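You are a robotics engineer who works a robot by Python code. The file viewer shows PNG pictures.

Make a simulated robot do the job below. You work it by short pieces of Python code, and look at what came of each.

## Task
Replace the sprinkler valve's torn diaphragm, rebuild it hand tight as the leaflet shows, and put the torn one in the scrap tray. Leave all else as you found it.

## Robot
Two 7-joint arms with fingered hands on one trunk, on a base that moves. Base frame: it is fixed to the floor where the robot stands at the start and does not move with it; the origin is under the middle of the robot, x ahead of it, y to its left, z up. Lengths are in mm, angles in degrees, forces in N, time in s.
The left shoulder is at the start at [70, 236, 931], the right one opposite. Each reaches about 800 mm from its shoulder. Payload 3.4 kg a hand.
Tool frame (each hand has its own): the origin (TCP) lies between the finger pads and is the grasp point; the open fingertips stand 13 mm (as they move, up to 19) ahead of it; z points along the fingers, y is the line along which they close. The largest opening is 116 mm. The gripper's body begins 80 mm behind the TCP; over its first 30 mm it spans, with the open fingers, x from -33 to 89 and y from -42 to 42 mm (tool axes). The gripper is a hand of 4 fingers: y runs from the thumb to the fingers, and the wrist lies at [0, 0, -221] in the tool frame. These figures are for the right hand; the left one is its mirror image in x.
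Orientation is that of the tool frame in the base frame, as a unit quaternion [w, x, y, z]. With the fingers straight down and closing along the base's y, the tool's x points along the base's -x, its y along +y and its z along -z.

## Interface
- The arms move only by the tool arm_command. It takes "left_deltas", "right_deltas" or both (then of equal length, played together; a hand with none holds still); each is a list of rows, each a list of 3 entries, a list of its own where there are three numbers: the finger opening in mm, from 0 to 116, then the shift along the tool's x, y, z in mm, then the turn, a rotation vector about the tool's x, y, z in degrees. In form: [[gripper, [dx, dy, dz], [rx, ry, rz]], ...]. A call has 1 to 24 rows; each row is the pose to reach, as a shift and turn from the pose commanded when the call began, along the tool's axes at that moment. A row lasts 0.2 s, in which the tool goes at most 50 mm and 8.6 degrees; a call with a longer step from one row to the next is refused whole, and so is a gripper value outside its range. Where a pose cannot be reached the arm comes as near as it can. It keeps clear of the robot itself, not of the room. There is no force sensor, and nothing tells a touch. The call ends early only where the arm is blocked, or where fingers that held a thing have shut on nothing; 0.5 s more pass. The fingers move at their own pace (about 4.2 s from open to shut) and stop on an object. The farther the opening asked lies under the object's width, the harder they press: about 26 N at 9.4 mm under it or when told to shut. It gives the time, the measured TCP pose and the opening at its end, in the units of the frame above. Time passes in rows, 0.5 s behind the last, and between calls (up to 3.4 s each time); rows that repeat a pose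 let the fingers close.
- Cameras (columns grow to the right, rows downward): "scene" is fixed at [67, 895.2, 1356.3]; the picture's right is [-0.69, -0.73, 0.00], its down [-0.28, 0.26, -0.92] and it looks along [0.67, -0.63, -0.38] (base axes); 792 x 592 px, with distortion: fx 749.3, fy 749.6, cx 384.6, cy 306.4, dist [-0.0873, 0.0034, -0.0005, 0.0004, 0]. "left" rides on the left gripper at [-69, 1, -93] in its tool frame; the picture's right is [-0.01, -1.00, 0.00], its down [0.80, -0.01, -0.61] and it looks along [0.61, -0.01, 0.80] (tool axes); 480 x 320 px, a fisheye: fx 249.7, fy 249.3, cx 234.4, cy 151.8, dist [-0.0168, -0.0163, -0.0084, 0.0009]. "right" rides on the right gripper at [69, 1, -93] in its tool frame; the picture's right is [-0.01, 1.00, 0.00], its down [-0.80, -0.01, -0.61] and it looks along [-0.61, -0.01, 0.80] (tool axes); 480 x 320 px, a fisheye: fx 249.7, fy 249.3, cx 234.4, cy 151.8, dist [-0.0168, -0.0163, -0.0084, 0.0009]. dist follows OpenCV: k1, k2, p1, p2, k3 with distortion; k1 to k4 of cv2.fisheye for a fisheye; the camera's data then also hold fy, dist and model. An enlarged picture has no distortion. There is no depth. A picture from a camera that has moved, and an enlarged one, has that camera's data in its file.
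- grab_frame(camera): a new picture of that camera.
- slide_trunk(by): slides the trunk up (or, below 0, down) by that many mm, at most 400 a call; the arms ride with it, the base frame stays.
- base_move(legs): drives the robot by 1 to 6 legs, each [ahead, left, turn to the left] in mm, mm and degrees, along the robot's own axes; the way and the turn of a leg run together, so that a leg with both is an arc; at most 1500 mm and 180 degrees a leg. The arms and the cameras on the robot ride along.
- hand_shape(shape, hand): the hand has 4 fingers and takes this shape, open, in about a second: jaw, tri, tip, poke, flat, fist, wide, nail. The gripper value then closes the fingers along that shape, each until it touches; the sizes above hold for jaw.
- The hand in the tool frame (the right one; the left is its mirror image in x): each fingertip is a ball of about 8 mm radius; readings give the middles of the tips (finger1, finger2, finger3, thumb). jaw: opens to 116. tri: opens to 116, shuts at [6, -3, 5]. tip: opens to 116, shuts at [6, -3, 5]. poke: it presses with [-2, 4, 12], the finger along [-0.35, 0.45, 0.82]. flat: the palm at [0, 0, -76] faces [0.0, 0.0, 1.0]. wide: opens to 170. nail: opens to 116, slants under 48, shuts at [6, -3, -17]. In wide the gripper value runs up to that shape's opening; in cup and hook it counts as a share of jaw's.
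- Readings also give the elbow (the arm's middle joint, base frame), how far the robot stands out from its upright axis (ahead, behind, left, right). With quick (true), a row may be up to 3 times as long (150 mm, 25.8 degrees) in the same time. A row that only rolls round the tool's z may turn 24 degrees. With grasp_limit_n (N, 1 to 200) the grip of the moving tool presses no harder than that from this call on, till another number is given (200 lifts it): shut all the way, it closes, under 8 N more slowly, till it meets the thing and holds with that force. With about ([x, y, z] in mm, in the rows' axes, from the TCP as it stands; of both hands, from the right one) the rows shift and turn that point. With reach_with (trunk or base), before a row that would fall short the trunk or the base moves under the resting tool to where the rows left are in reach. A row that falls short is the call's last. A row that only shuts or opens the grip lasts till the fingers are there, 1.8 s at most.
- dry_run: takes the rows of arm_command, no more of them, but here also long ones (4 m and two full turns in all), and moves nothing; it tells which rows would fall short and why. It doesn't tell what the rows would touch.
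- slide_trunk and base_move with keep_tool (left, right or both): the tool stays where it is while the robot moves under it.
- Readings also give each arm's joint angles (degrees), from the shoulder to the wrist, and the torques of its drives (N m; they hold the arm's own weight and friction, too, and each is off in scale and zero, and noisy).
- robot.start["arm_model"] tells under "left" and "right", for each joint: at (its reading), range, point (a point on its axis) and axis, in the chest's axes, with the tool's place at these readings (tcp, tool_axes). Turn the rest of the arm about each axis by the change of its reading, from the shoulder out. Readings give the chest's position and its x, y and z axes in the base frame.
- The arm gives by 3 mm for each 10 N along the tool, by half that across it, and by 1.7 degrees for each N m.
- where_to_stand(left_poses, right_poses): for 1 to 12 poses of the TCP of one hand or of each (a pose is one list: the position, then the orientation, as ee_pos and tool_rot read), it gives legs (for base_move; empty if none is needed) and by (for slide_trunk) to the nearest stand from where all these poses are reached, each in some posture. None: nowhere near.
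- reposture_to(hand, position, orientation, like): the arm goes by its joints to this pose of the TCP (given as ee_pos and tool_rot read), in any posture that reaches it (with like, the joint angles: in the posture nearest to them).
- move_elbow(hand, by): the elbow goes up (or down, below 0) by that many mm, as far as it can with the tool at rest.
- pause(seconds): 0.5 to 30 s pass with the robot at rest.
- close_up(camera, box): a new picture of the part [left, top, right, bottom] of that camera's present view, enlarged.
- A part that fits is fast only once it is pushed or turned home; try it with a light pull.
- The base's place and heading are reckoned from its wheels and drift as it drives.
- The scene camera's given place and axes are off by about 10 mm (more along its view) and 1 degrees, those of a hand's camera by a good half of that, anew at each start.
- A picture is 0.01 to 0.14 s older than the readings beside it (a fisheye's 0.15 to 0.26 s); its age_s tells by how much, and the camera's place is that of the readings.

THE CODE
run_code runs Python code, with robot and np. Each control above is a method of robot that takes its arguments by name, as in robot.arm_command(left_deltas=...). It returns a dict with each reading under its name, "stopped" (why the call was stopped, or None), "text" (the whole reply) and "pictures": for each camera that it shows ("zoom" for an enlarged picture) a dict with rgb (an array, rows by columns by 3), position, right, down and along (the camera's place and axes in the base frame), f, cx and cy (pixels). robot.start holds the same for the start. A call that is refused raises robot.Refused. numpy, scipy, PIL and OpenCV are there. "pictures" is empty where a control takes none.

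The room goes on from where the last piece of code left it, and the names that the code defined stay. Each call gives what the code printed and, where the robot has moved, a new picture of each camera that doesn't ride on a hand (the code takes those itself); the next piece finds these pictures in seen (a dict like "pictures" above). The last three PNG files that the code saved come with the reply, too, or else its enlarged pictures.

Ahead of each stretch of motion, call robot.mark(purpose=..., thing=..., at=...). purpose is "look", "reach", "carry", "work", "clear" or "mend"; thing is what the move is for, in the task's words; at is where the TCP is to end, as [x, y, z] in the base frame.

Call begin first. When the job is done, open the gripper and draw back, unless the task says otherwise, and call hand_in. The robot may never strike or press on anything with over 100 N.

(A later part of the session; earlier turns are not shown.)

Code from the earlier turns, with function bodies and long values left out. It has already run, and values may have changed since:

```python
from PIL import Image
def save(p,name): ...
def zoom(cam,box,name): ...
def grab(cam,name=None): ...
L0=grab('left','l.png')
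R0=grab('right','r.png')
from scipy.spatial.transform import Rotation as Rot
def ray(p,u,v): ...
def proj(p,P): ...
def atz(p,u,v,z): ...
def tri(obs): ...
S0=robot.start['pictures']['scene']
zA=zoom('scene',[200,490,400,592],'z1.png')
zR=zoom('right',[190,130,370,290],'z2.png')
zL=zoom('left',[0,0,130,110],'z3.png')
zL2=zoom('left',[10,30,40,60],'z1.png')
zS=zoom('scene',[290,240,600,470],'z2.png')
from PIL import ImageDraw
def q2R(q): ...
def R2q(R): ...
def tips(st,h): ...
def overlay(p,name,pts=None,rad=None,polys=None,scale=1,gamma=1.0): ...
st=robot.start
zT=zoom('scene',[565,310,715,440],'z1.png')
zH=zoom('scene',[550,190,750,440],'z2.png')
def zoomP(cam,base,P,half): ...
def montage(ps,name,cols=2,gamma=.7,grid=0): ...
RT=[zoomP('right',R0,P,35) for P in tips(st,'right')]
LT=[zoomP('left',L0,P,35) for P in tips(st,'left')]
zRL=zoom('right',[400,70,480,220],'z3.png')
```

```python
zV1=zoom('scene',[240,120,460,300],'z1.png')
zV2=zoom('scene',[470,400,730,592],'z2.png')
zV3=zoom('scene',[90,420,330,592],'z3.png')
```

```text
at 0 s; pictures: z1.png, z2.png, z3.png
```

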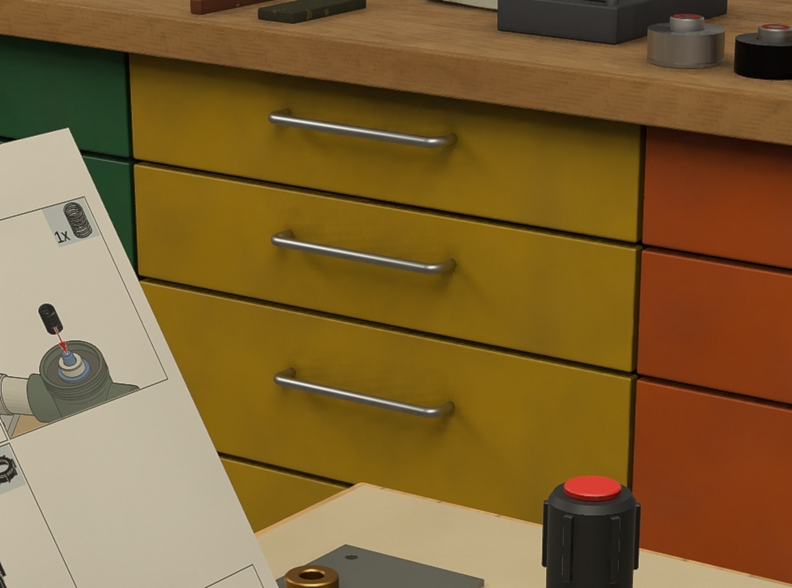

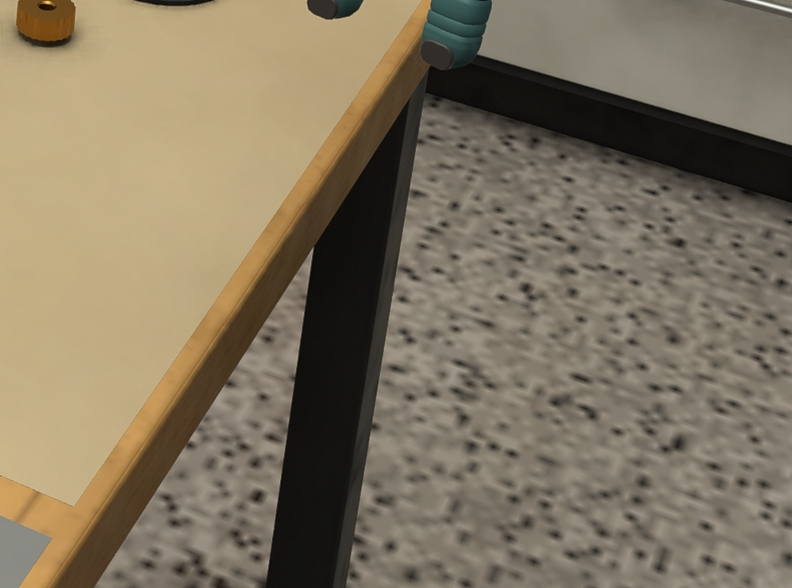

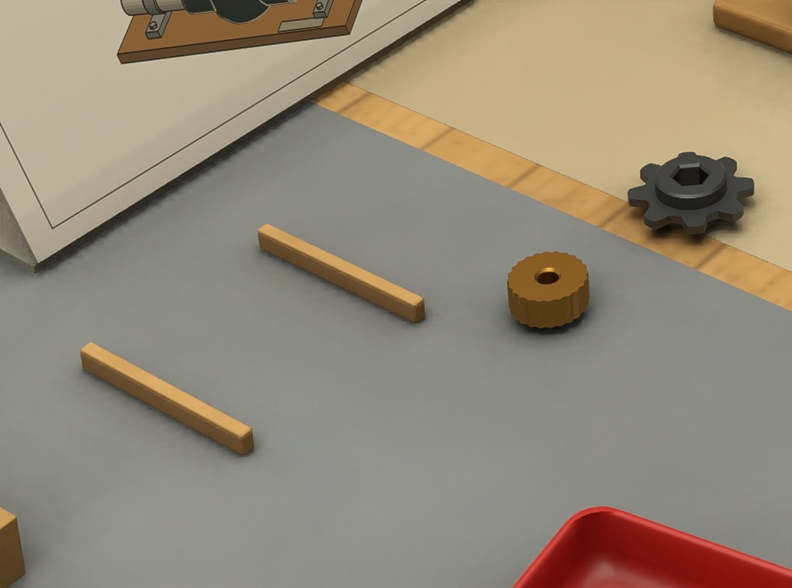

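```python
from scipy.optimize import least_squares
for p in [S0,zS,zT,zH,zV1,zV2,zV3,zA]: p['cam']='scene'
for p in [R0,zR,zRL]+RT: p['cam']='right'
for p in [L0,zL,zL2]+LT: p['cam']='left'
CAL={'scene':np.zeros(6),'right':np.zeros(6),'left':np.zeros(6)}
def fix(p,cal=None):
    c=(cal or CAL)[p['cam']]
    B=np.stack([p['right'],p['down'],p['along']],1)
    U,_,Vt=np.linalg.svd(B);B=U@Vt
    B2=B@Rot.from_rotvec(np.radians(c[3:])).as_matrix()
    q=dict(p); q['position']=np.array(p['position'])+B@c[:3]
    q['right'],q['down'],q['along']=B2.T
    return q
def zoom(cam,box,name=None,gamma=.75):
    p=robot.close_up(camera=cam,box=[int(b) for b in box])['pictures']['zoom']; p['cam']=cam
    if name: overlay(p,name,gamma=gamma,scale=1 if cam=='scene' else 2)
    return p
def grab(cam,name=None):
    p=robot.grab_frame(camera=cam)['pictures'][cam]; p['cam']=cam
    if name: overlay(p,name,scale=1 if cam=='scene' else 2)
    return p
LM={ # name: obs
 'pin':[(zS,599,341),(zR,278,142)],
 'bgear':[(zS,632,267),(zR,138,177)],
 'bcorner':[(zS,510,280),(zR,207,199)],
 'bolt':[(zS,442,275),(zR,256,227)],
 'bush':[(zS,86,143),(zR,220,368)],
 'pcorner':[(zS,221,147),(zR,159,342)],
 'phole':[(zS,148,173),(zR,214,343)],
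 'phole2':[(zS,117,129),(zR,180,370)],
 'T_mat1':[(zV2,73,506),(zL,370,369),(zRL,267,114)],
 'T_mat2':[(zV2,52,539),(zL,355,374),(zRL,295,108)],
 'ggear':[(zV3,690,174),(zRL,140,337)],
 'knob':[(zV3,547,274),(zRL,214,330)],
 'traycorner':[],
}
del LM['traycorner']
TL=tips(st,'left');TR=tips(st,'right')
def nomtips(st,h):
    t=np.array([[19,66,4.6],[-19,66,4.6],[-19,-66,4.6],[19,-66,4.6]],float)
    if h=='left': t[:,0]*=-1
    return np.array(st[h+'_ee_pos'])+t@q2R(st[h+'_tool_rot']).T
TL=nomtips(st,'left');TR=nomtips(st,'right')
SIL=[(RT[0],TR[0],[(76,290),(92,239),(135,208),(187,210)]),
 (RT[1],TR[1],[(102,225),(118,177),(165,153),(215,161)]),
 (RT[2],TR[2],[(278,155),(315,149),(372,173),(392,228)]),
 (RT[3],TR[3],[(285,219),(326,207),(385,225),(421,277)]),
 (LT[0],TL[0],[(200,204),(248,193),(314,218),(346,280)]),
 (LT[1],TL[1],[(215,163),(250,157),(315,180),(338,240)]),
 (LT[2],TL[2],[(103,220),(125,157),(178,137),(210,143)]),
 (LT[3],TL[3],[(77,255),(110,193),(170,172),(205,177)])]
KNOWN=[(zT,TL[0],209/1.5,579/1.5),(zT,TL[1],468/1.5,692/1.5),(zT,TL[2],948/1.5,358/1.5),(zT,TL[3],703/1.5,272/1.5)]
VERT=[(zV1,(643,127),(632,487)),(zV1,(128,54),(137,275)),(zV2,(314,248),(267,587)),(zV2,(427,80),(346,587))]
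def bundle(verbose=True):
    names=list(LM)
    X0=[tri([(fix(p),u,v) for p,u,v in LM[n]])[0] for n in names]
    x0=np.concatenate([CAL['scene'],CAL['right'],CAL['left'],[860.]]+X0)
    def res(x,det=False):
        cal={'scene':x[:6],'right':x[6:12],'left':x[12:18]}; zt=x[18]
        r=list(x[:6]/[8,8,15,.8,.8,.8])+list(x[6:12]/[4,4,7,.5,.5,.5])+list(x[12:18]/[4,4,7,.5,.5,.5])
        cache={}
        def F(p):
            if id(p) not in cache: cache[id(p)]=fix(p,cal)
            return cache[id(p)]
        def pe(p,X,u,v):
            q=F(p);o,d=ray(q,u,v);e=(X-o)-d*((X-o)@d)
            a=np.cross(q['down'],d);a/=np.linalg.norm(a);b=np.cross(d,a)
            return np.array([e@a,e@b])
        for i,n in enumerate(names):
            X=x[19+3*i:22+3*i]; es=[]
            for p,u,v in LM[n]:
                e=pe(p,X,u,v); es.append(np.linalg.norm(e))
                r+=list(e/(0.4+0.8*np.linalg.norm(X-p['position'])/p['f']))
            if n.startswith('T_'): r.append((X[2]-zt)/.3)
            if det: print(n,X,np.array(es))
        for p,X,pts in SIL:
            e=[np.linalg.norm(pe(p,X,u,v))-8.3 for u,v in pts]; r+=[k/1.2 for k in e]
            if det: print('sil',np.array(e))
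        for p,X,u,v in KNOWN:
            e=pe(p,X,u,v); r+=list(e/.8)
            if det: print('known',e)
        for p,a,b in VERT:
            q=F(p);d1=ray(q,*a)[1];d2=ray(q,*b)[1];n=np.cross(d1,d2);n/=np.linalg.norm(n)
            L=np.hypot(a[0]-b[0],a[1]-b[1]); r.append(n[2]*L/1.2)
            if det: print('vert',round(n[2]*L,1))
        return np.array(r)
    s=least_squares(res,x0,loss='soft_l1',f_scale=2)
    x=s.x; CAL.update({'scene':x[:6],'right':x[6:12],'left':x[12:18]})
    sd=np.sqrt(np.diag(np.linalg.inv(s.jac.T@s.jac)))
    if verbose: res(x,True)
    print(CAL,'table',x[18]); print('sd',sd[:22])
    return {n:x[19+3*i:22+3*i] for i,n in enumerate(names)},x[18]
PT,ZT=bundle()
```

```text
pin [562.86 145.71 882.26] [0.09 0.15]
bgear [614.93  39.75 871.03] [0.29 0.44]
bcorner [653.11 102.98 868.79] [1.4 4.1]
bolt [668.64 146.27 882.37] [0.19 0.35]
bush [967.75 153.04 872.98] [0.12 0.33]
pcorner [920.72  74.84 862.76] [0.04 0.09]
phole [919.69 141.39 863.71] [0.49 1.36]
phole2 [991.51 105.84 863.58] [0.46 1.35]
T_mat1 [377.01 447.06 861.99] [0.3  0.28 1.08]
T_mat2 [372.78 462.77 861.99] [0.34 0.62 1.38]
ggear [603.02 493.19 875.35] [0.41 3.07]
knob [591.02 558.5  876.51] [0.28 2.04]
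sil [-0.1  -0.34 -0.49 -1.16]
sil [-0.19  0.01 -0.17 -0.48]
sil [ 0.64  0.61  0.32 -0.29]
sil [-0.22 -0.11 -0.13 -0.12]
sil [-1.02 -0.93 -0.68 -0.24]
sil [ 0.03 -0.1  -0.06 -0.1 ]
sil [-0.56  0.6   0.79  0.54]
sil [-0.07  0.21 -0.06 -0.28]
known [-0.45 -0.  ]
known [ 0.72 -0.01]
known [0.41 0.  ]
known [-0.73 -0.33]
vert -1.9
vert 1.3
vert -0.1
vert 0.9
{'scene': array([-1.56,  7.09, 10.44, -0.44,  1.15, -0.41]), 'right': array([-2.13, -0.65, -9.66, -0.25,  0.47,  0.08]), 'left': array([ 2.49, -0.74, -1.26, -0.39,  0.1 ,  0.57])} table 861.9900036927804
sd [3.06 3.81 6.61 0.29 0.29 0.13 0.86 0.71 1.02 0.24 0.25 0.16 1.25 0.99
 1.   0.41 0.42 0.3  2.05 2.14 1.52 2.41]
at 0 s; pictures: none, as the robot has not moved
```

```python
F=fix(zS)
a=atz(F,231,541,ZT);b=atz(F,41,472,ZT);c=atz(F,510,294,ZT)
print(a,b,c,np.linalg.norm(a-b),np.linalg.norm(a-c),'center',(b+c)/2, np.degrees(np.arctan2(*(a-c)[[1,0]])), np.degrees(np.arctan2(*(b-a)[[1,0]])))
def zat(p,u,v,xy):
    o,d=ray(fix(p),u,v); t=((np.array(xy[:2])-o[:2])@d[:2])/(d[:2]@d[:2]); P=o+t*d
    n=np.array([d[1],-d[0]]);n/=np.linalg.norm(n)
    return round(float(P[2]),1),round(float((P[:2]-xy[:2])@n),1)
C=(b+c)/2
print('top',zat(zS,305,75,C),'board top',zat(zS,231,525,a))
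zU=zoom('scene',[345,258,475,356],'z1.png',gamma=.55)
zD=zoom('scene',[465,340,585,430],'z2.png',gamma=.6)
zF=zoom('scene',[205,305,335,405],'z3.png',gamma=.6)
```

```text
[583.66 390.7  861.99] [686.25 416.75 861.99] [652.37 104.   861.99] 105.84978300760578 294.8249991847268 center [669.31 260.37 861.99] 103.4774235454615 14.245591223126628
top (1028.2, -0.3) board top (870.4, -0.1)
at 0 s; pictures: z1.png, z2.png, z3.png
```

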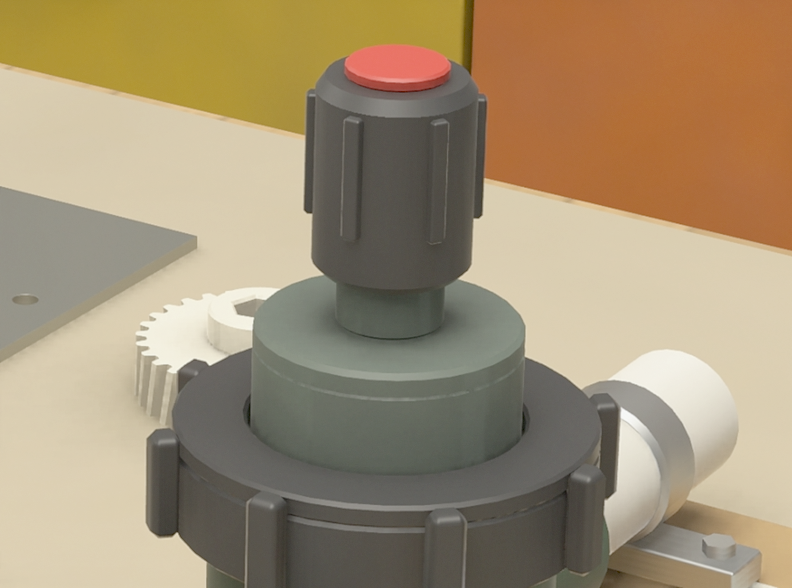

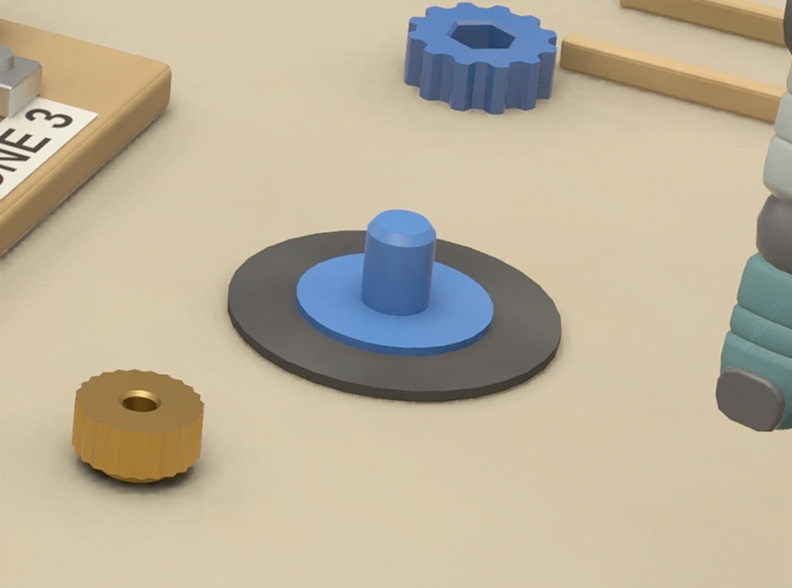

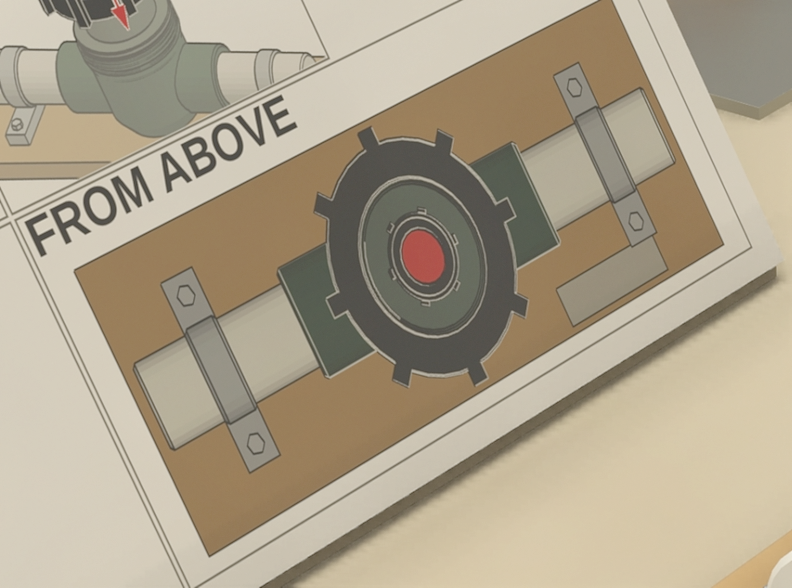

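```python
def circ(c,r,z,n=90):
    t=np.linspace(0,2*np.pi,n+1); return np.stack([c[0]+r*np.cos(t),c[1]+r*np.sin(t),np.full(n+1,float(z))],1)
def fitcirc_z(p,pts,z):
    q=fix(p);P=np.array([atz(q,u,v,z)[:2] for u,v in pts])
    s=least_squares(lambda x:np.linalg.norm(P-x[:2],axis=1)-x[2],[*P.mean(0),20]); return s.x,float(np.abs(s.fun).max())
def fitcirc_axis(p,pts,C,z0=950):
    # z, r, lateral offset
    q=fix(p);d=(C[:2]-q['position'][:2]);d/=np.linalg.norm(d);n=np.array([d[1],-d[0]])
    f=lambda x:[np.linalg.norm(atz(q,u,v,x[0])[:2]-C[:2]-n*x[2])-x[1] for u,v in pts]
    s=least_squares(f,[z0,20,0]); return s.x,round(float(np.abs(s.fun).max()),2)
print('red',fitcirc_axis(zU,[(345,64),(398,44),(451,65),(398,83)],C,1028))
print('bonnet top',fitcirc_axis(zU,[(256,321),(300,279),(480,284),(523,326),(390,373),(300,359),(470,364)],C,975))
print('boss base',fitcirc_axis(zU,[(336,317),(390,337),(444,319),(360,334),(425,333)],C,975))
print('ring top',fitcirc_axis(zU,[(175,410),(220,362),(560,370),(598,420),(388,503),(260,483),(520,486)],C,950))
print('ring hole',fitcirc_axis(zU,[(244,410),(530,417),(388,473),(300,459),(480,460)],C,950))
print('ring bottom',fitcirc_axis(zS,[(215,268),(235,290),(290,304),(350,300),(372,290)],C,930))
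print('sol body low',fitcirc_axis(zU,[(312,255),(340,281),(392,290),(445,282),(471,260)],C,990))
print('dia',fitcirc_z(zD,[(228,297),(340,230),(500,255),(561,322),(430,393),(290,365)],ZT+2))
print('blue',fitcirc_z(zD,[(296,290),(345,254),(460,271),(493,307),(410,348),(330,329)],ZT+4))
print('pin base',fitcirc_z(zD,[(361,298),(375,311),(397,315),(418,311),(429,301)],ZT+4))
D0=fitcirc_z(zD,[(228,297),(340,230),(500,255),(561,322),(430,393),(290,365)],ZT+2)[0]
print('pin top',zat(zD,401,221,D0))
for uv in [(160,434),(265,498),(446,514),(587,470),(603,398),(192,364)]:
    P=atz(fix(zU),*uv,953); print('rib',np.linalg.norm(P[:2]-C[:2]),np.degrees(np.arctan2(P[1]-C[1],P[0]-C[0])))
for n,p,uv,z in [('brass knob',zD,(140,400),ZT+15),('leaf R',zS,(115,287),ZT),('leaf L',zV3,(35,272),ZT),('tray c1',zA,(280,424),ZT+25),('tray c2',zA,(695,562),ZT+25),('wgear',zU,(255,305),ZT+20),('tablecorner',R0,(151,149),ZT),('trayL',zL,(192,348),ZT+25),('trayL2',zL,(108,400),ZT+25),('trayL3',zL,(0,143),ZT+25)]:
    print(n,atz(fix(p),*uv,z))
```

```text
red (array([1029.21,   11.3 ,    0.07]), 0.41)
bonnet top (array([971.92,  28.13,  -0.28]), 0.44)
boss base (array([972.68,  11.44,  -0.13]), 0.32)
ring top (array([950.3 ,  44.52,   0.03]), 0.75)
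ring hole (array([950.46,  30.34,  -0.2 ]), 0.26)
ring bottom (array([925.21,  43.77,   0.4 ]), 0.47)
sol body low (array([985.71,  16.62,  -0.15]), 0.29)
dia (array([560.24, 147.75,  34.14]), 0.8251860668737905)
blue (array([560.59, 147.73,  19.96]), 0.19069512520492893)
pin base (array([560.76, 147.62,   6.88]), 0.3493836162854107)
pin top (884.0, -0.5)
rib 51.306177640385194 66.53187234527984
rib 55.01040243510664 107.29107929499426
rib 55.63526434193259 146.2517487158481
rib 51.92613966115983 -173.84057383008914
rib 46.05795510323897 -130.55611578231418
rib 45.39832234499732 22.4144272576397
brass knob [558.96 233.5  876.99]
leaf R [810.86 263.21 861.99]
leaf L [719.14 665.56 861.99]
tray c1 [489.8  613.38 886.99]
tray c2 [399.58 574.87 886.99]
wgear [843.17 128.07 881.99]
tablecorner [ 504.95 -120.75  861.99]
trayL [393.61 568.04 886.99]
trayL2 [356.52 671.49 886.99]
trayL3 [485.78 597.37 886.99]
at 0 s; pictures: none, as the robot has not moved
```

```python
for z in (0,150,300): print(z,[atz(fix(L0),u/2,v/2,z) for u,v in [(560,66),(680,80),(510,250),(718,140)]])
for z in (850,930,1000): print('chest',z,[atz(fix(L0),u/2,v/2,z) for u,v in [(830,312),(860,345),(928,460),(640,330)]])
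AM=robot.start['arm_model']
def fk(h,q,full=False):
    m=AM[h];R=np.eye(3);t=np.zeros(3);pts=[]
    for i in range(7):
        a=np.array(m['axis'][i]);a=a/np.linalg.norm(a);p=np.array(m['point'][i])
        pts.append(R@p+t)
        Ri=Rot.from_rotvec(a*np.radians(q[i]-m['at'][i])).as_matrix()
        t=R@(p-Ri@p)+t;R=R@Ri
    P=R@np.array(m['tcp'])+t;T=R@np.array(m['tool_axes']).T
    return (P,T,np.array(pts)) if full else (P,T)
def ik(h,P,T,q0,w=0.02):
    rg=np.array(AM[h]['range'])
    q0=np.clip(q0,rg[:,0]+.01,rg[:,1]-.01)
    def f(q):
        p,t=fk(h,q); return np.concatenate([p-P,200*Rot.from_matrix(t@T.T).as_rotvec(),w*(q-q0)*[1,1,1,1,1,1,.1]])
    s=least_squares(f,q0,bounds=(rg[:,0],rg[:,1])); return s.x,float(np.linalg.norm(s.fun[:6]))
def Rz(a): return Rot.from_euler('z',a,degrees=True).as_matrix()
def Ry(a): return Rot.from_euler('y',a,degrees=True).as_matrix()
def Rx(a): return Rot.from_euler('x',a,degrees=True).as_matrix()
DOWN=np.diag([-1.,1,-1])
def ori(yaw,tilt=0): return Rz(yaw)@DOWN@Ry(tilt)
for z in (946,947,948,949):
    o=[]
    for uv in [(162,434),(265,498),(446,514),(587,470),(603,398),(192,364)]:
        P=atz(fix(zU),*uv,z); o.append([np.linalg.norm(P[:2]-C[:2]),np.degrees(np.arctan2(P[1]-C[1],P[0]-C[0]))%45])
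    print(z,np.array(o).T)
u=np.array([np.cos(np.radians(103.7)),np.sin(np.radians(103.7)),0])
# pipe end centre
o,d=ray(fix(zS),139,435); n=np.array([u[1],-u[0],0]); P=o+d*((C-o)@n)/(d@n); print('pipe end',P,(P-C)@u)
for uv in [(178,365),(225,338),(395,207),(420,194)]:
    o,d=ray(fix(zS),*uv); P=o+d*((C-o)@n)/(d@n); print(P,(P-C)@u)
Th=ori(103.7,-35); print(Th)
print(robot.where_to_stand(left_poses=[[669,260,955]+R2q(ori(0)),[669,260,1080]+R2q(ori(0)),[425,645,900]+R2q(ori(0)),[560,148,885]+R2q(ori(0))],right_poses=[[*(C[:2]-120*u[:2]),905]+R2q(Th)])['text'])
```

```text
0 [array([202.11,  95.04,   0.  ]), array([ 197.97, -201.64,    0.  ]), array([-292.54,  189.56,    0.  ]), array([  54.19, -337.01,    0.  ])]
150 [array([228.82, 123.55, 150.  ]), array([ 225.23, -133.6 ,  150.  ]), array([-199.92,  205.48,  150.  ]), array([ 100.61, -250.93,  150.  ])]
300 [array([255.53, 152.06, 300.  ]), array([252.5 , -65.56, 300.  ]), array([-107.3 ,  221.39,  300.  ]), array([ 147.03, -164.85,  300.  ])]
chest 850 [array([177.02, -17.22, 850.  ]), array([132.7 , -91.94, 850.  ]), array([-212.87, -611.37,  850.  ]), array([161.91, 175.23, 850.  ])]
chest 930 [array([242.46,  77.43, 930.  ]), array([211.  ,  24.39, 930.  ]), array([ -34.32, -344.35,  930.  ]), array([231.73, 214.04, 930.  ])]
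chest 1000 [array([ 299.71,  160.24, 1000.  ]), array([ 279.5 ,  126.17, 1000.  ]), array([ 121.91, -110.71, 1000.  ]), array([ 292.82,  248.01, 1000.  ])]
946 [[47.85 42.64 41.68 45.21 50.9  53.72]
 [ 4.41  8.11 16.   21.98 22.04  6.81]]
947 [[48.01 44.32 43.66 45.93 49.94 52.32]
 [ 6.99  9.73 15.14 19.46 19.76  8.72]]
948 [[48.26 46.04 45.63 46.74 49.06 50.98]
 [ 9.54 11.23 14.35 17.02 17.39 10.73]]
949 [[48.61 47.79 47.62 47.63 48.27 49.71]
 [12.07 12.63 13.62 14.66 14.94 12.85]]
pipe end [635.39 399.5  897.55] 143.2041118570421
[642.92 368.61 919.07] 111.40983808567545
[652.54 329.16 915.15] 70.7978288115859
[693.91 159.47 919.19] -103.86346230537092
[701.16 129.73 915.87] -134.46946993413493
[[ 0.19 -0.97 -0.14]
 [-0.8  -0.24  0.56]
 [-0.57  0.   -0.82]]
legs: [[225.0, 150.0, 0.0]]
by: 200.0
at 0 s; pictures: scene
```

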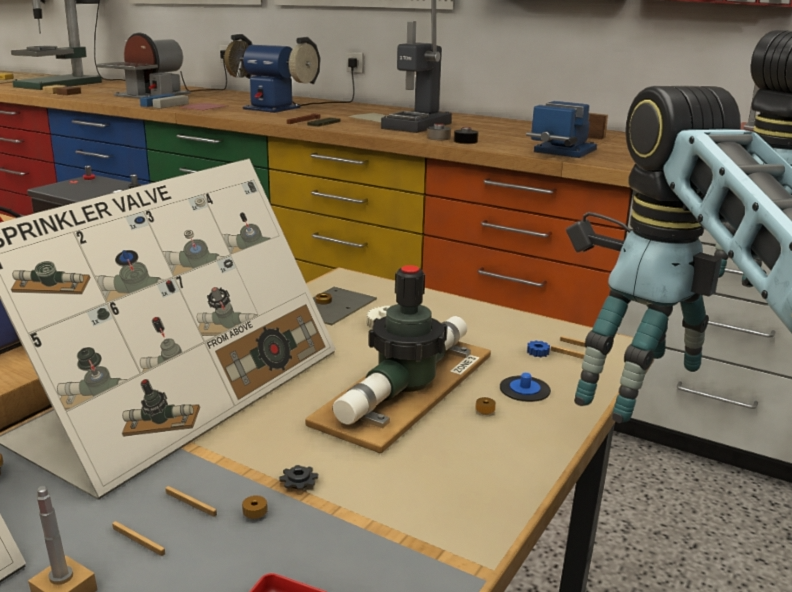

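```python
TH=13.8
EA=np.array([np.cos(np.radians(TH)),np.sin(np.radians(TH)),0]);EL=np.array([-EA[1],EA[0],0])
def tab(a,l,z): return np.array([C[0],C[1],z])+a*EA+l*EL
def best_ik(h,P,T,base,hd,zc,q0):
    B=Rz(hd);Pc=B.T@(np.array(P)-[base[0],base[1],zc]);Tc=B.T@T
    rg=np.array(AM[h]['range']);mid=rg.mean(1);hw=(rg[:,1]-rg[:,0])/2
    def f(q):
        p,t=fk(h,q); return np.concatenate([p-Pc,200*(t[:,2]-Tc[:,2]),3*((q-mid)/hw)**3])
    s=least_squares(f,np.clip(q0,rg[:,0]+1,rg[:,1]-1),bounds=(rg[:,0],rg[:,1]),max_nfev=60)
    el=B@fk(h,s.x,True)[2][3]+[base[0],base[1],zc]
    return s.x.round(0),round(float(np.linalg.norm(s.fun[:6])),1),el.round(0)
for dist,zc in [(450,1150),(450,1230)]:
    base=tab(-dist,0,0); print('base',base,zc)
    for n,h,P,T in [('ring','left',tab(0,0,955),ori(0)),('ringup','left',tab(0,0,1085),ori(0)),('spot','left',tab(-125,190,890),ori(0)),('tray','left',[430,640,900],ori(0)),('new','left',[560,148,888],ori(0)),('pipe','right',tab(0,-108,903),ori(103.8,-25)),('spring','right',tab(0,0,965),ori(0))]:
        print(n,*best_ik(h,P,T,base,TH,zc,np.array([60,60,-20,70,-30,70,0.])))
```

```text
base [232.3  153.03   0.  ] 1150
ring [ 104.   15. -102.   90.  -76.   82.   13.] 0.0 [ 489.  504. 1212.]
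ringup [ 121.   13. -102.   82.  -59.   91.  -20.] 0.0 [ 464.  485. 1288.]
spot [ 87.  65. -96. 138. -97.  85.  27.] 0.1 [ 324.  660. 1141.]
tray [ 32. 114. -49. 127. -82.  67.  22.] 0.0 [ 148.  641. 1238.]
new [  96.    1. -102.  103.  -86.   77.   23.] 0.0 [ 513.  442. 1174.]
pipe [ 77.  52. -83. 108. -83.  69. -18.] 0.0 [ 584. -209. 1112.]
spring [ 106.   15. -102.   89.  -75.   83.   19.] 0.0 [ 621.  -39. 1218.]
base [232.3  153.03   0.  ] 1230
ring [  92.   15. -102.   89.  -88.   79.   17.] 0.0 [ 496.  504. 1235.]
ringup [ 111.   15. -102.   88.  -69.   85.  -18.] 0.0 [ 480.  499. 1324.]
spot [  69.   63.  -94.  132. -113.   80.   26.] 0.1 [ 324.  654. 1174.]
tray [ 15. 108. -47. 123. -92.  55.  22.] 0.0 [ 182.  657. 1297.]
new [  81.    1. -104.   98. -101.   77.   24.] 0.0 [ 510.  440. 1182.]
pipe [ 65.  50. -82. 103. -92.  63. -16.] 0.0 [ 577. -202. 1149.]
spring [  94.   15. -102.   89.  -86.   79.   17.] 0.0 [ 629.  -37. 1242.]
at 0 s; pictures: none, as the robot has not moved
```

```python
def totab(P): P=np.array(P,float); return np.array([(P-C)@EA,(P-C)@EL,P[2]])
print('leg foot',totab(atz(fix(R0),215,46,0)))
tgt=tab(-460,30,0); v=Rz(-TH/2)@tgt; print(tgt,v)
ST=dict(robot.start)
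def upd(r,show=True):
    global ST
    ST={k:v for k,v in r.items() if k!='pictures'} if 'left_ee_pos' in r else ST
    if show:
        print('t',r.get('t'),'stopped',r.get('stopped'))
    return r
robot.mark(purpose='reach',thing='sprinkler valve',at=[331,310,1232])
r=upd(robot.slide_trunk(by=200))
e=tgt+Rz(TH)@np.array(ST['left_ee_pos'])
robot.mark(purpose='reach',thing='sprinkler valve',at=[float(x) for x in e])
r=upd(robot.base_move(legs=[[float(v[0]),float(v[1]),TH]]))
print(r['text'])
L1=grab('left','l.png');R1=grab('right','r.png');ST1=dict(ST)
```

```text
leg foot [-199.79 -292.58    0.  ]
[215.43 179.78   0.  ] [235.47 152.6    0.  ]
t 3.0 stopped None
t 5.7 stopped None
t: 5.7
left_ee_pos: [460.8, 561.7, 1233.5]
left_tool_rot: [-0.001, -0.125, 0.992, -0.001]
left_gripper_width: 115.9
left_shape: jaw
left_fingertips: [[-18.6, 66.0, 4.6], [18.9, 66.0, 4.3], [18.9, -65.8, 4.4], [-19.0, -66.1, 4.4]]
left_joint angles: [3.9, 132.0, 32.6, 98.2, -39.0, 110.9, -60.4]
left_joint torques: [4.02, 5.43, 3.81, -3.69, -0.13, -0.07, -0.01]
left_elbow: [188.9, 614.1, 1325.8]
right_ee_pos: [550.9, 278.8, 1272.0]
right_tool_rot: [0.0, -0.127, 0.992, 0.0]
right_gripper_width: 115.6
right_shape: jaw
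right_fingertips: [[18.0, 66.2, 4.4], [-19.5, 66.0, 5.0], [-19.0, -65.8, 5.3], [19.1, -65.8, 4.9]]
right_joint angles: [141.4, 5.0, -87.7, 63.7, -43.4, 115.3, 160.9]
right_joint torques: [5.26, 4.62, 2.76, -5.25, -0.14, 0.05, -0.1]
right_elbow: [506.3, 16.8, 1344.3]
trunk travel left (down, up): [-637.0, 303.0]
robot x, y, heading: [217.9, 184.3, 14.5]
stands out: [426.0, 263.0, 507.0, 298.0]
chest position: [218.5, 179.8, 1131.3]
chest axes: [[0.9683, 0.25, -0.0012], [-0.25, 0.9683, -0.0006], [0.001, 0.0009, 1.0]]
at 6 s; pictures: scene, l.png, r.png
```

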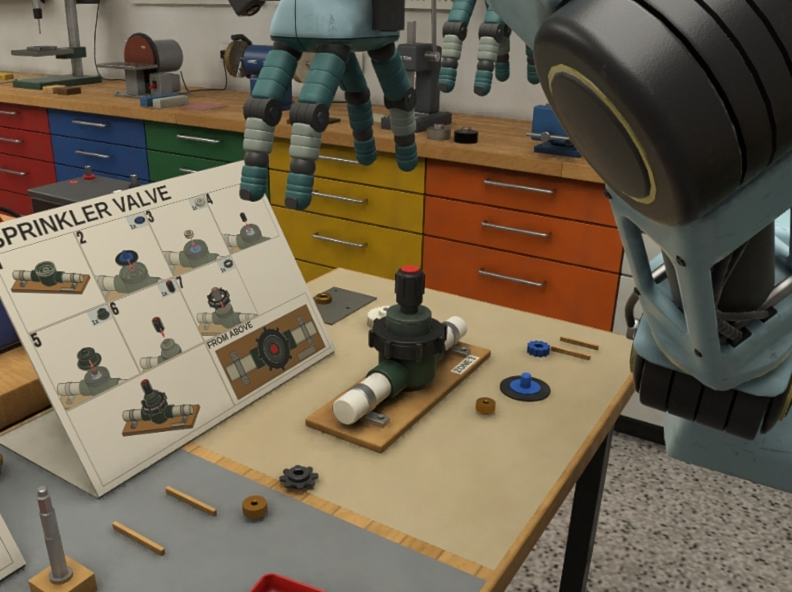

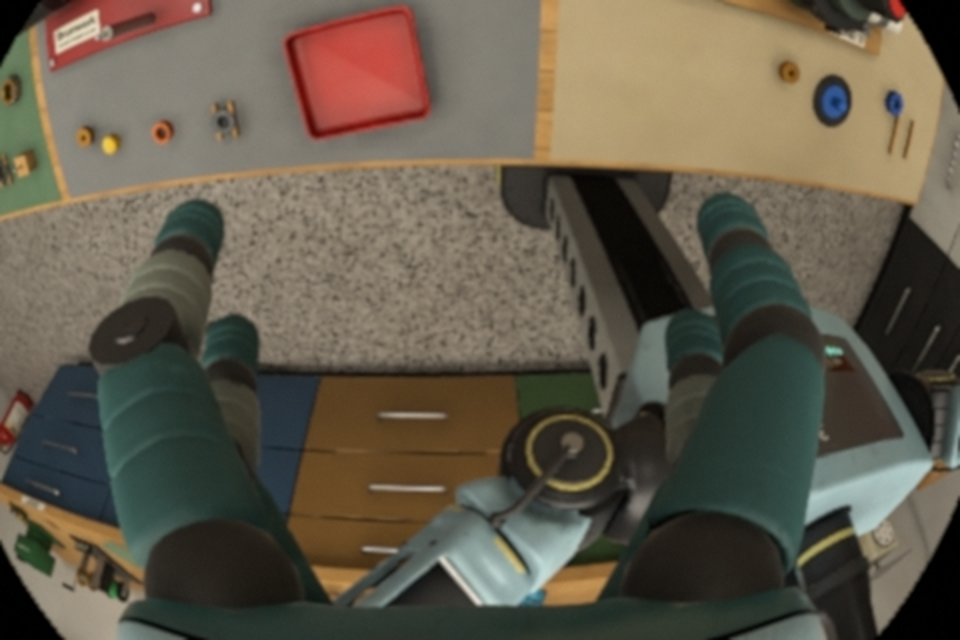

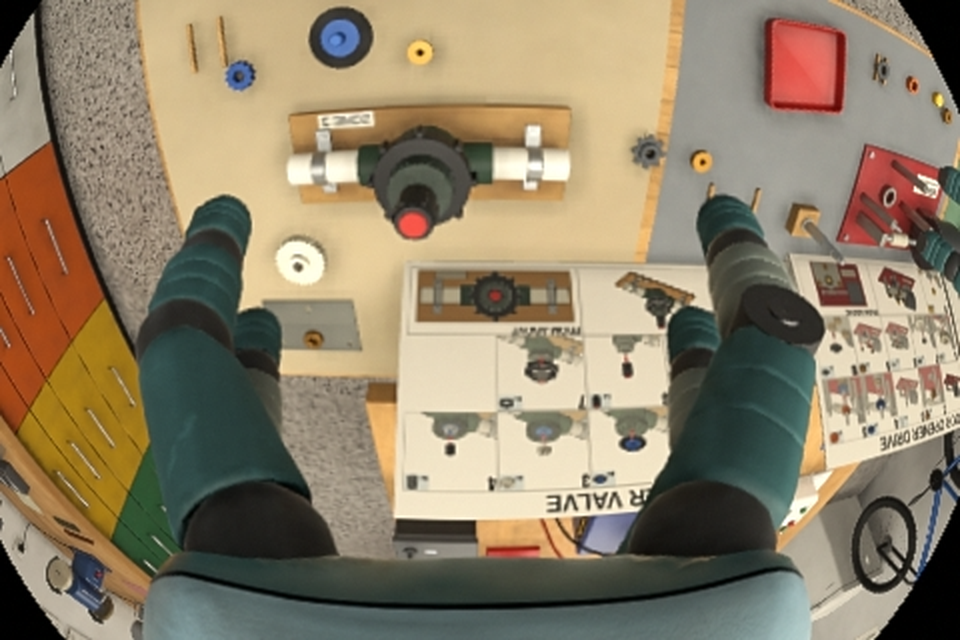

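```python
aS=zoom('scene',[230,120,430,220],'z1.png')
aS2=zoom('scene',[420,30,550,110],'z2.png')
aR=zoom('right',[100,0,300,190],'z3.png')
```

```text
at 6 s; pictures: z1.png, z2.png, z3.png
```

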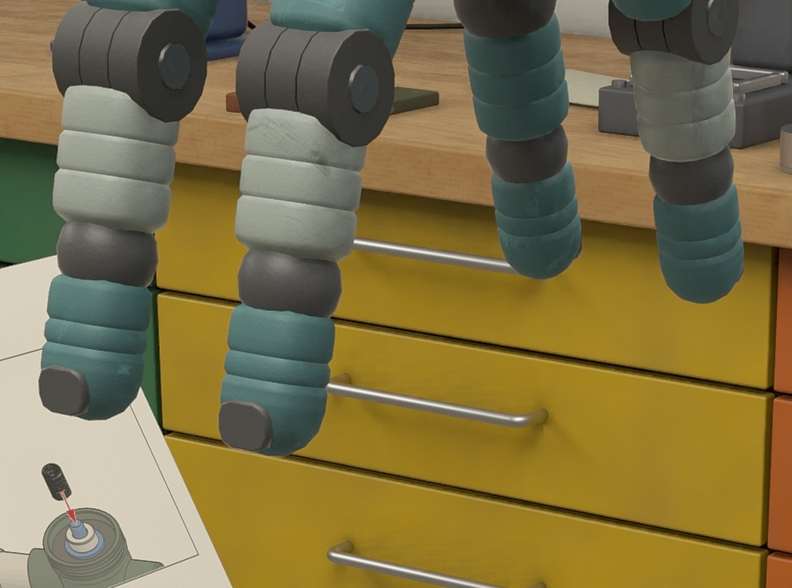

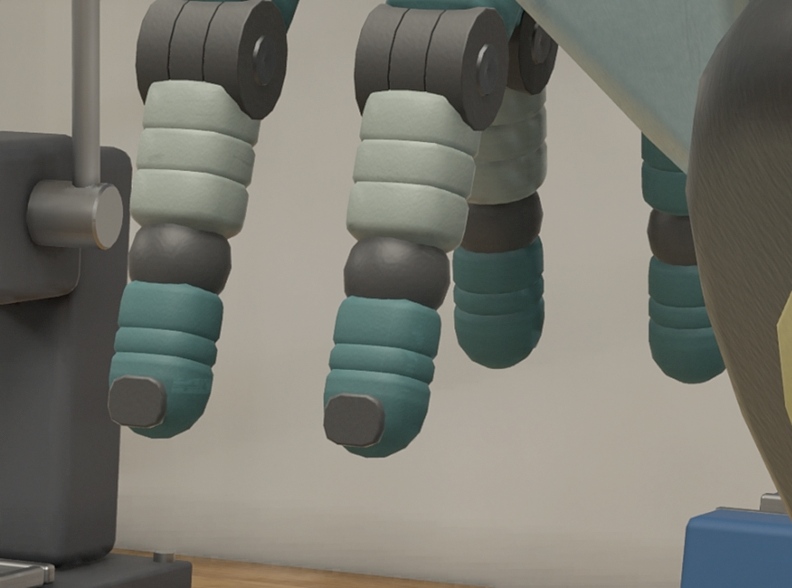

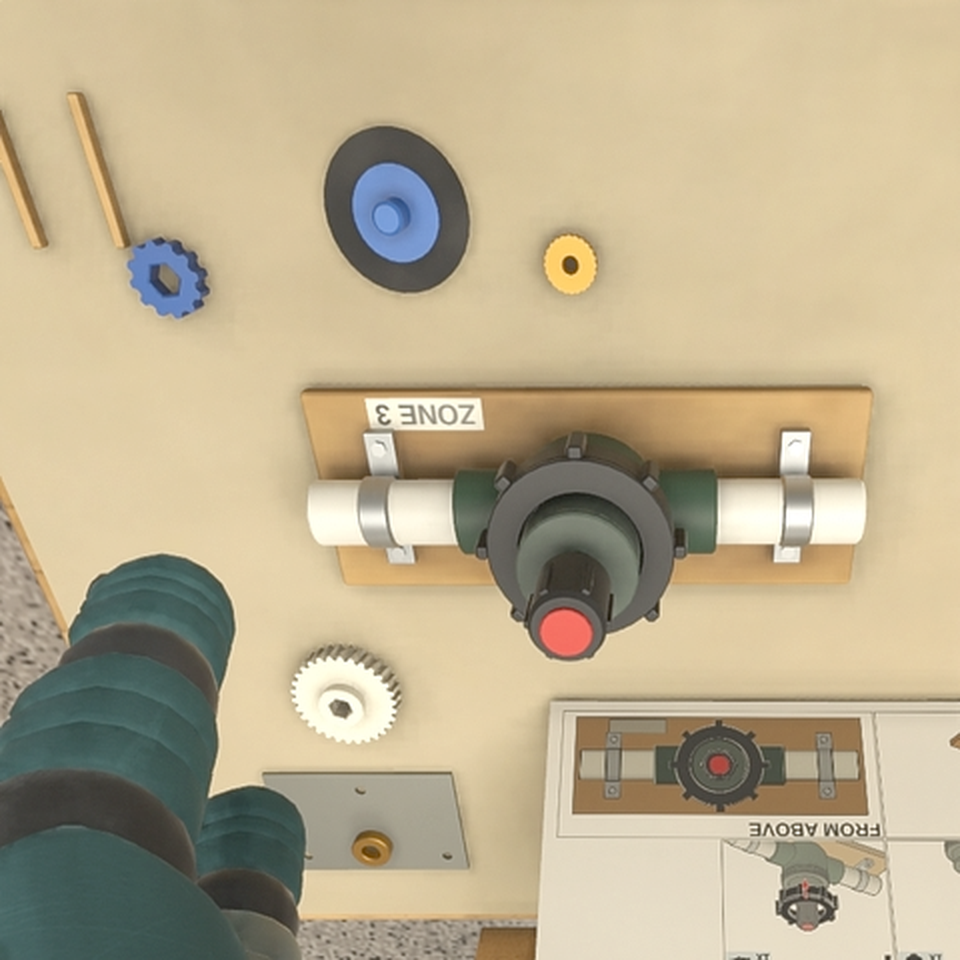

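```python
aR2=zoom('right',[300,0,440,110],'z1.png')
aL=zoom('left',[380,0,470,90],'z2.png')
aL2=zoom('left',[130,0,290,100],'z3.png')
```

```text
at 6 s; pictures: z1.png, z2.png, z3.png
```

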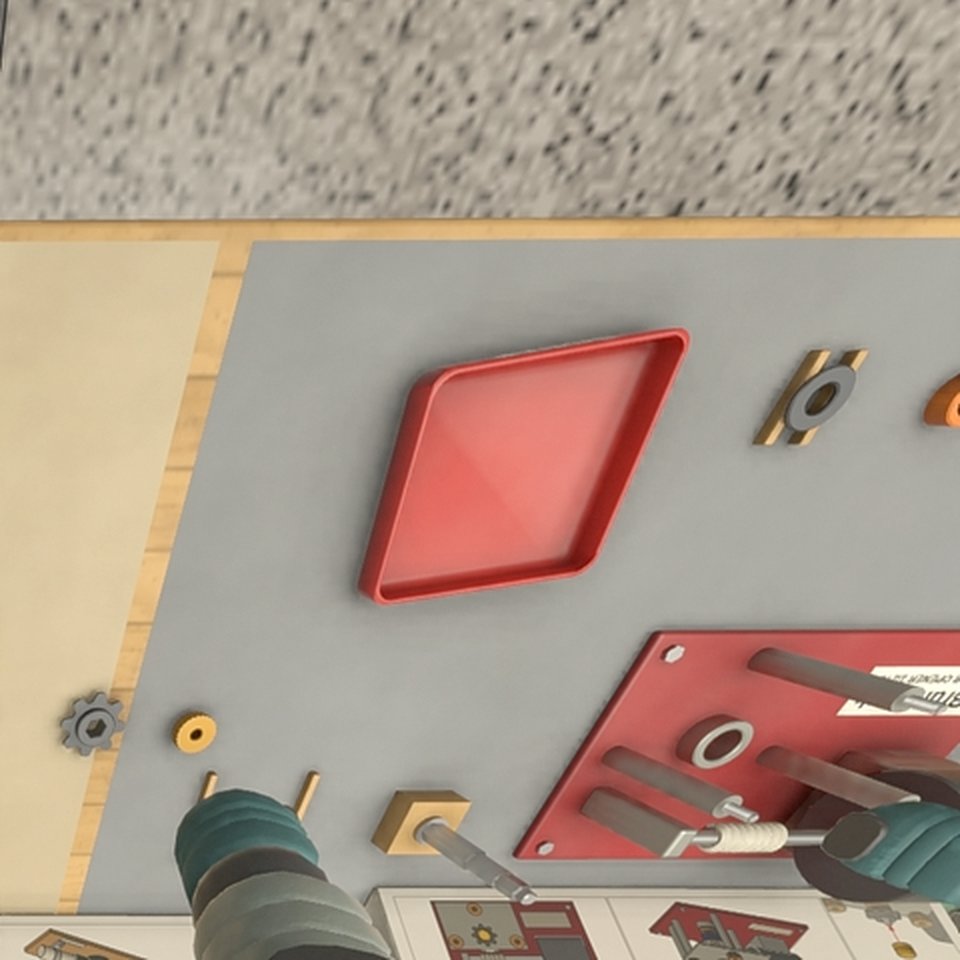

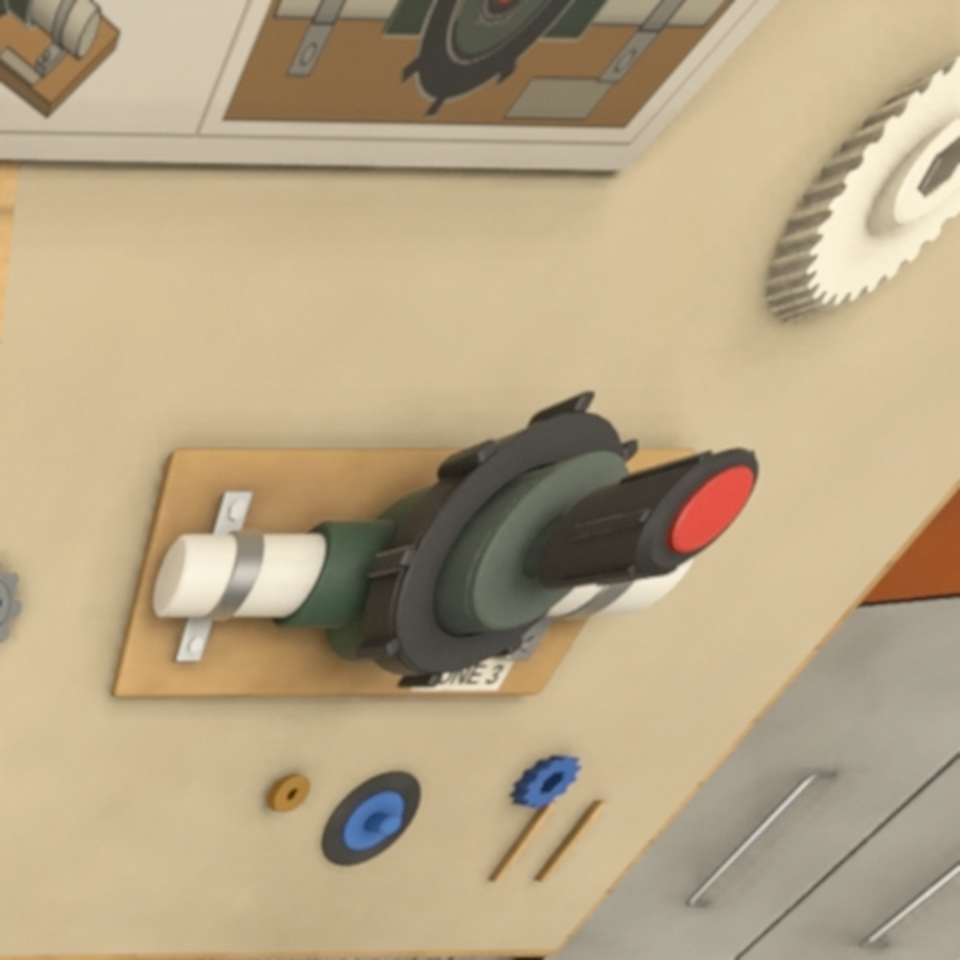

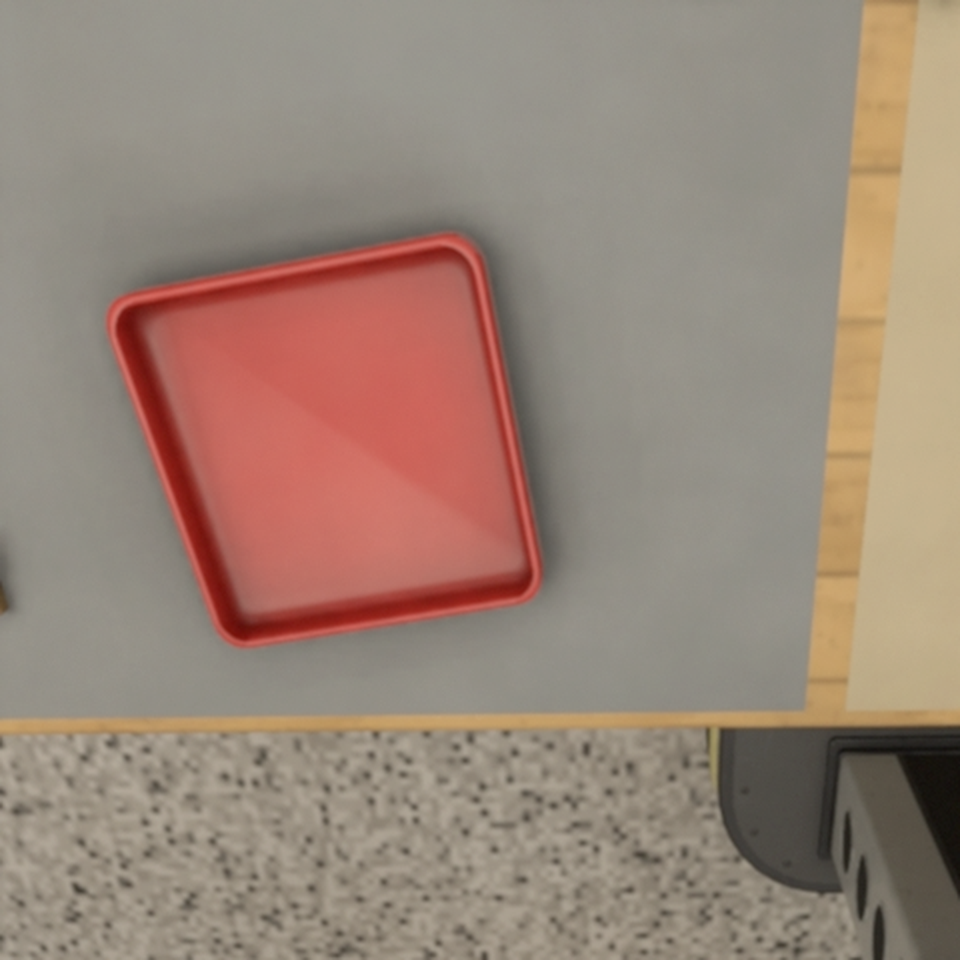

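```python
def h2(p,U,V): return (p,U/2-.25,V/2-.25)
for p in [R0,zR,zRL,L0,zL,zL2]+RT+LT: p['ep0']=True
LM['pin']=[(zD,401,221),(zR,278,142),h2(aR,387,216),h2(aL,390,818)]
LM['bgear']=[(zD,483,37),(zR,138,177),h2(aR,164,278),h2(aL,553,779)]
del LM['bcorner']
LM['bolt']=[(zU,718,541),(zR,256,227),h2(aR,378,449)]
LM['bolt2']=[(zS,231,448),h2(aR,796,447),h2(aL,196,644)]
LM['bush']+=[h2(aR,371,851)]
LM['pcorner']+=[h2(aR,263,773)]
LM['phole']=[(zU,25,299),(zR,214,343),h2(aR,360,791)]
LM['T_mat1']+=[h2(aR2,220,241),h2(aL2,846,710)]
LM['T_mat2']+=[h2(aR2,253,241),h2(aL2,805,710)]
LM['ggear']+=[h2(aR2,96,726)]
LM['knob']+=[h2(aR2,196,734)]
LM['knob2']=[(zD,140,401),h2(aR,570,265),h2(aL,292,793)]
LM['red']=[(zU,398,63.5),h2(aR,566,632),h2(aL,712,508)]
LM['blue']=[(zD,395,299),(zR,272.5,126),h2(aR,396,213),h2(aL,374,821)]
TL1=nomtips(ST1,'left');TR1=nomtips(ST1,'right')
KNOWN0=KNOWN
KNOWN=[(aS,TL1[0],93,371),(aS,TL1[1],274,403),(aS,TL1[2],701,260),(aS,TL1[3],539,238),
       (aS2,TR1[1],161,387),(aS2,TR1[0],377,405),(aS2,TR1[2],498,325),(aS2,TR1[3],694,338)]
def bundle(verbose=True):
    names=list(LM)
    X0=[tri([(fix(p),u,v) for p,u,v in LM[n]])[0] for n in names]
    # one pose-noise block for each distinct hand camera stand
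    keys={}
    for n in names:
        for p,u,v in LM[n]:
            if p['cam']!='scene': keys.setdefault((p['cam'],)+tuple(np.round(p['position'],1)),len(keys))
    N=22+3*len(names)
    x0=np.concatenate([CAL['scene'],CAL['right'],CAL['left'],[862.,0,0,0]]+X0+[np.zeros(6*len(keys))])
    def res(x,det=False):
        cal={'scene':x[:6],'right':x[6:12],'left':x[12:18]}; zt=x[18]
        E=Rz(x[21]);et=np.array([x[19],x[20],0])
        r=list(x[:6]/[9,9,16,.8,.9,.8])+list(x[6:12]/[4,4,7,.5,.5,.5])+list(x[12:18]/[4,4,7,.5,.5,.5])+list(x[19:22]/[5,5,.6])
        r+=list((x[N:].reshape(-1,6)/[.5,.5,.5,.1,.1,.1]).ravel())
        cache={}
        def F(p,noise=True):
            if (id(p),noise) not in cache:
                k=keys.get((p['cam'],)+tuple(np.round(p['position'],1)))
                c=cal if (k is None or not noise) else {p['cam']:cal[p['cam']]+x[N+6*k:N+6*k+6]}
                q=fix(p,c)
                if p.get('ep0') and noise:
                    q['position']=E@q['position']+et
                    for a in('right','down','along'): q[a]=E@q[a]
                cache[(id(p),noise)]=q
            return cache[(id(p),noise)]
        def pe(q,X,u,v):
            e=X-q['position'];z=e@q['along'];k=z/np.linalg.norm(e)
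            return k*np.array([e@q['right']-z*(u-q['cx'])/q['f'],e@q['down']-z*(v-q['cy'])/q['f']])
        for i,n in enumerate(names):
            X=x[22+3*i:25+3*i]; es=[]
            for p,u,v in LM[n]:
                e=pe(F(p),X,u,v); es.append(np.linalg.norm(e))
                r+=list(e/(0.15+0.6*((X-p['position'])@p['along'])/p['f']))
            if n.startswith('T_'): r.append((X[2]-zt)/.3)
            if det: print(n,X,np.array(es))
        for p,X,pts in SIL:
            q=F(p,False);e=[]
            for u,v in pts:
                o,d=ray(q,u,v); e.append(np.linalg.norm(np.cross(X-o,d))-8.3)
            r+=[k/1.5 for k in e]
        for p,X,u,v in KNOWN0:
            e=pe(F(p),E@X+et,u,v); r+=list(e/1.2)
            if det: print('known0',e)
        for p,X,u,v in KNOWN:
            e=pe(F(p),X,u,v); r+=list(e/1.2)
            if det: print('known',e)
        for p,a,b in VERT:
            q=F(p);d1=ray(q,*a)[1];d2=ray(q,*b)[1];n=np.cross(d1,d2);n/=np.linalg.norm(n)
            L=np.hypot(a[0]-b[0],a[1]-b[1]); r.append(n[2]*L/1.2)
        return np.array(r)
    s=least_squares(res,x0,loss='soft_l1',f_scale=2,max_nfev=25)
    x=s.x; CAL.update({'scene':x[:6],'right':x[6:12],'left':x[12:18]})
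    sd=np.sqrt(np.diag(np.linalg.inv(s.jac.T@s.jac)))
    if verbose: res(x,True)
    i=names.index('red')
    print(CAL,'table',x[18],'drift',x[19:22]); print('sd',sd[:22],'red',x[22+3*i:25+3*i],sd[22+3*i:25+3*i])
    return {n:x[22+3*i:25+3*i] for i,n in enumerate(names)},x[18]
import time;t0=time.time()
PT,ZT=bundle();print(time.time()-t0)
for h,p,s in (('left',L1,ST1),('right',R1,ST1),('left',L0,st),('right',R0,st)):
    R=q2R(s[h+'_tool_rot']); print(h,R.T@(p['position']-s[h+'_ee_pos']),1000*R.T@p['along'],1000*R.T@p['right'])
```

```text
pin [563.61 150.86 883.45] [0.12 0.31 1.   3.34]
bgear [617.29  45.67 871.69] [0.08 0.25 0.21 0.87]
bolt [670.68 152.89 883.23] [0.08 0.3  0.29]
bush [969.93 162.85 874.37] [0.04 0.04 0.13]
pcorner [923.5   84.18 864.32] [0.11 0.29 0.31]
phole [921.72 150.49 865.09] [0.2  1.   0.88]
phole2 [994.07 115.96 865.19] [0.35 1.02]
T_mat1 [375.52 449.8  860.78] [0.15 0.27 0.64 0.17 0.49]
T_mat2 [371.24 465.53 860.73] [0.3  0.27 0.85 0.47 0.53]
ggear [601.87 499.13 874.99] [0.35 2.7  1.11]
knob [589.5  564.44 875.74] [0.18 1.89 0.25]
bolt2 [616.03 365.52 883.01] [0.1  0.25 0.78]
knob2 [562.69 234.79 874.59] [0.05 0.39 0.49]
red [ 670.46  266.31 1029.98] [0.1  0.34 0.32]
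blue [563.28 150.86 865.66] [0.04 0.2  0.27 0.31]
known0 [-0.18  0.3 ]
known0 [0.83 0.25]
known0 [0.28 0.62]
known0 [-0.72  0.37]
known [-0.59 -0.45]
known [ 0.04 -0.16]
known [ 0.06 -0.38]
known [-0.64 -0.63]
known [-0.63 -0.23]
known [ 0.1  -0.21]
known [-0.56 -0.69]
known [ 0.06 -0.47]
{'scene': array([ 1.93,  9.69,  2.71, -0.33,  0.6 , -0.67]), 'right': array([-1.69, -0.85, -9.12, -0.46,  0.32, -0.08]), 'left': array([ 2.39, -0.86, -1.66, -0.52, -0.05,  1.07])} table 860.7549438752652 drift [ 2.28 -0.55  0.58]
sd [1.67 1.59 2.15 0.14 0.14 0.1  0.76 0.62 0.87 0.15 0.17 0.14 0.87 0.73
 0.97 0.22 0.18 0.19 1.22 1.37 1.53 0.16] red [ 670.46  266.31 1029.98] [1.07 1.13 0.99]
2.5356059074401855
left [-69.09   0.37 -91.96] [606.    -6.6  795.37] [   -9.83 -1000.      -0.79]
right [ 69.89   3.42 -93.  ] [-606.59   -7.04  795.  ] [-11.16 999.94   0.4 ]
left [-69.8   1.4 -93.2] [608.2  -5.5 793.7] [   -8.  -1000.     -0.8]
right [ 67.7  -0.1 -94.1] [-605.6   -6.3  795.7] [ -10.  1000.     0.3]
at 6 s; pictures: none, as the robot has not moved
```

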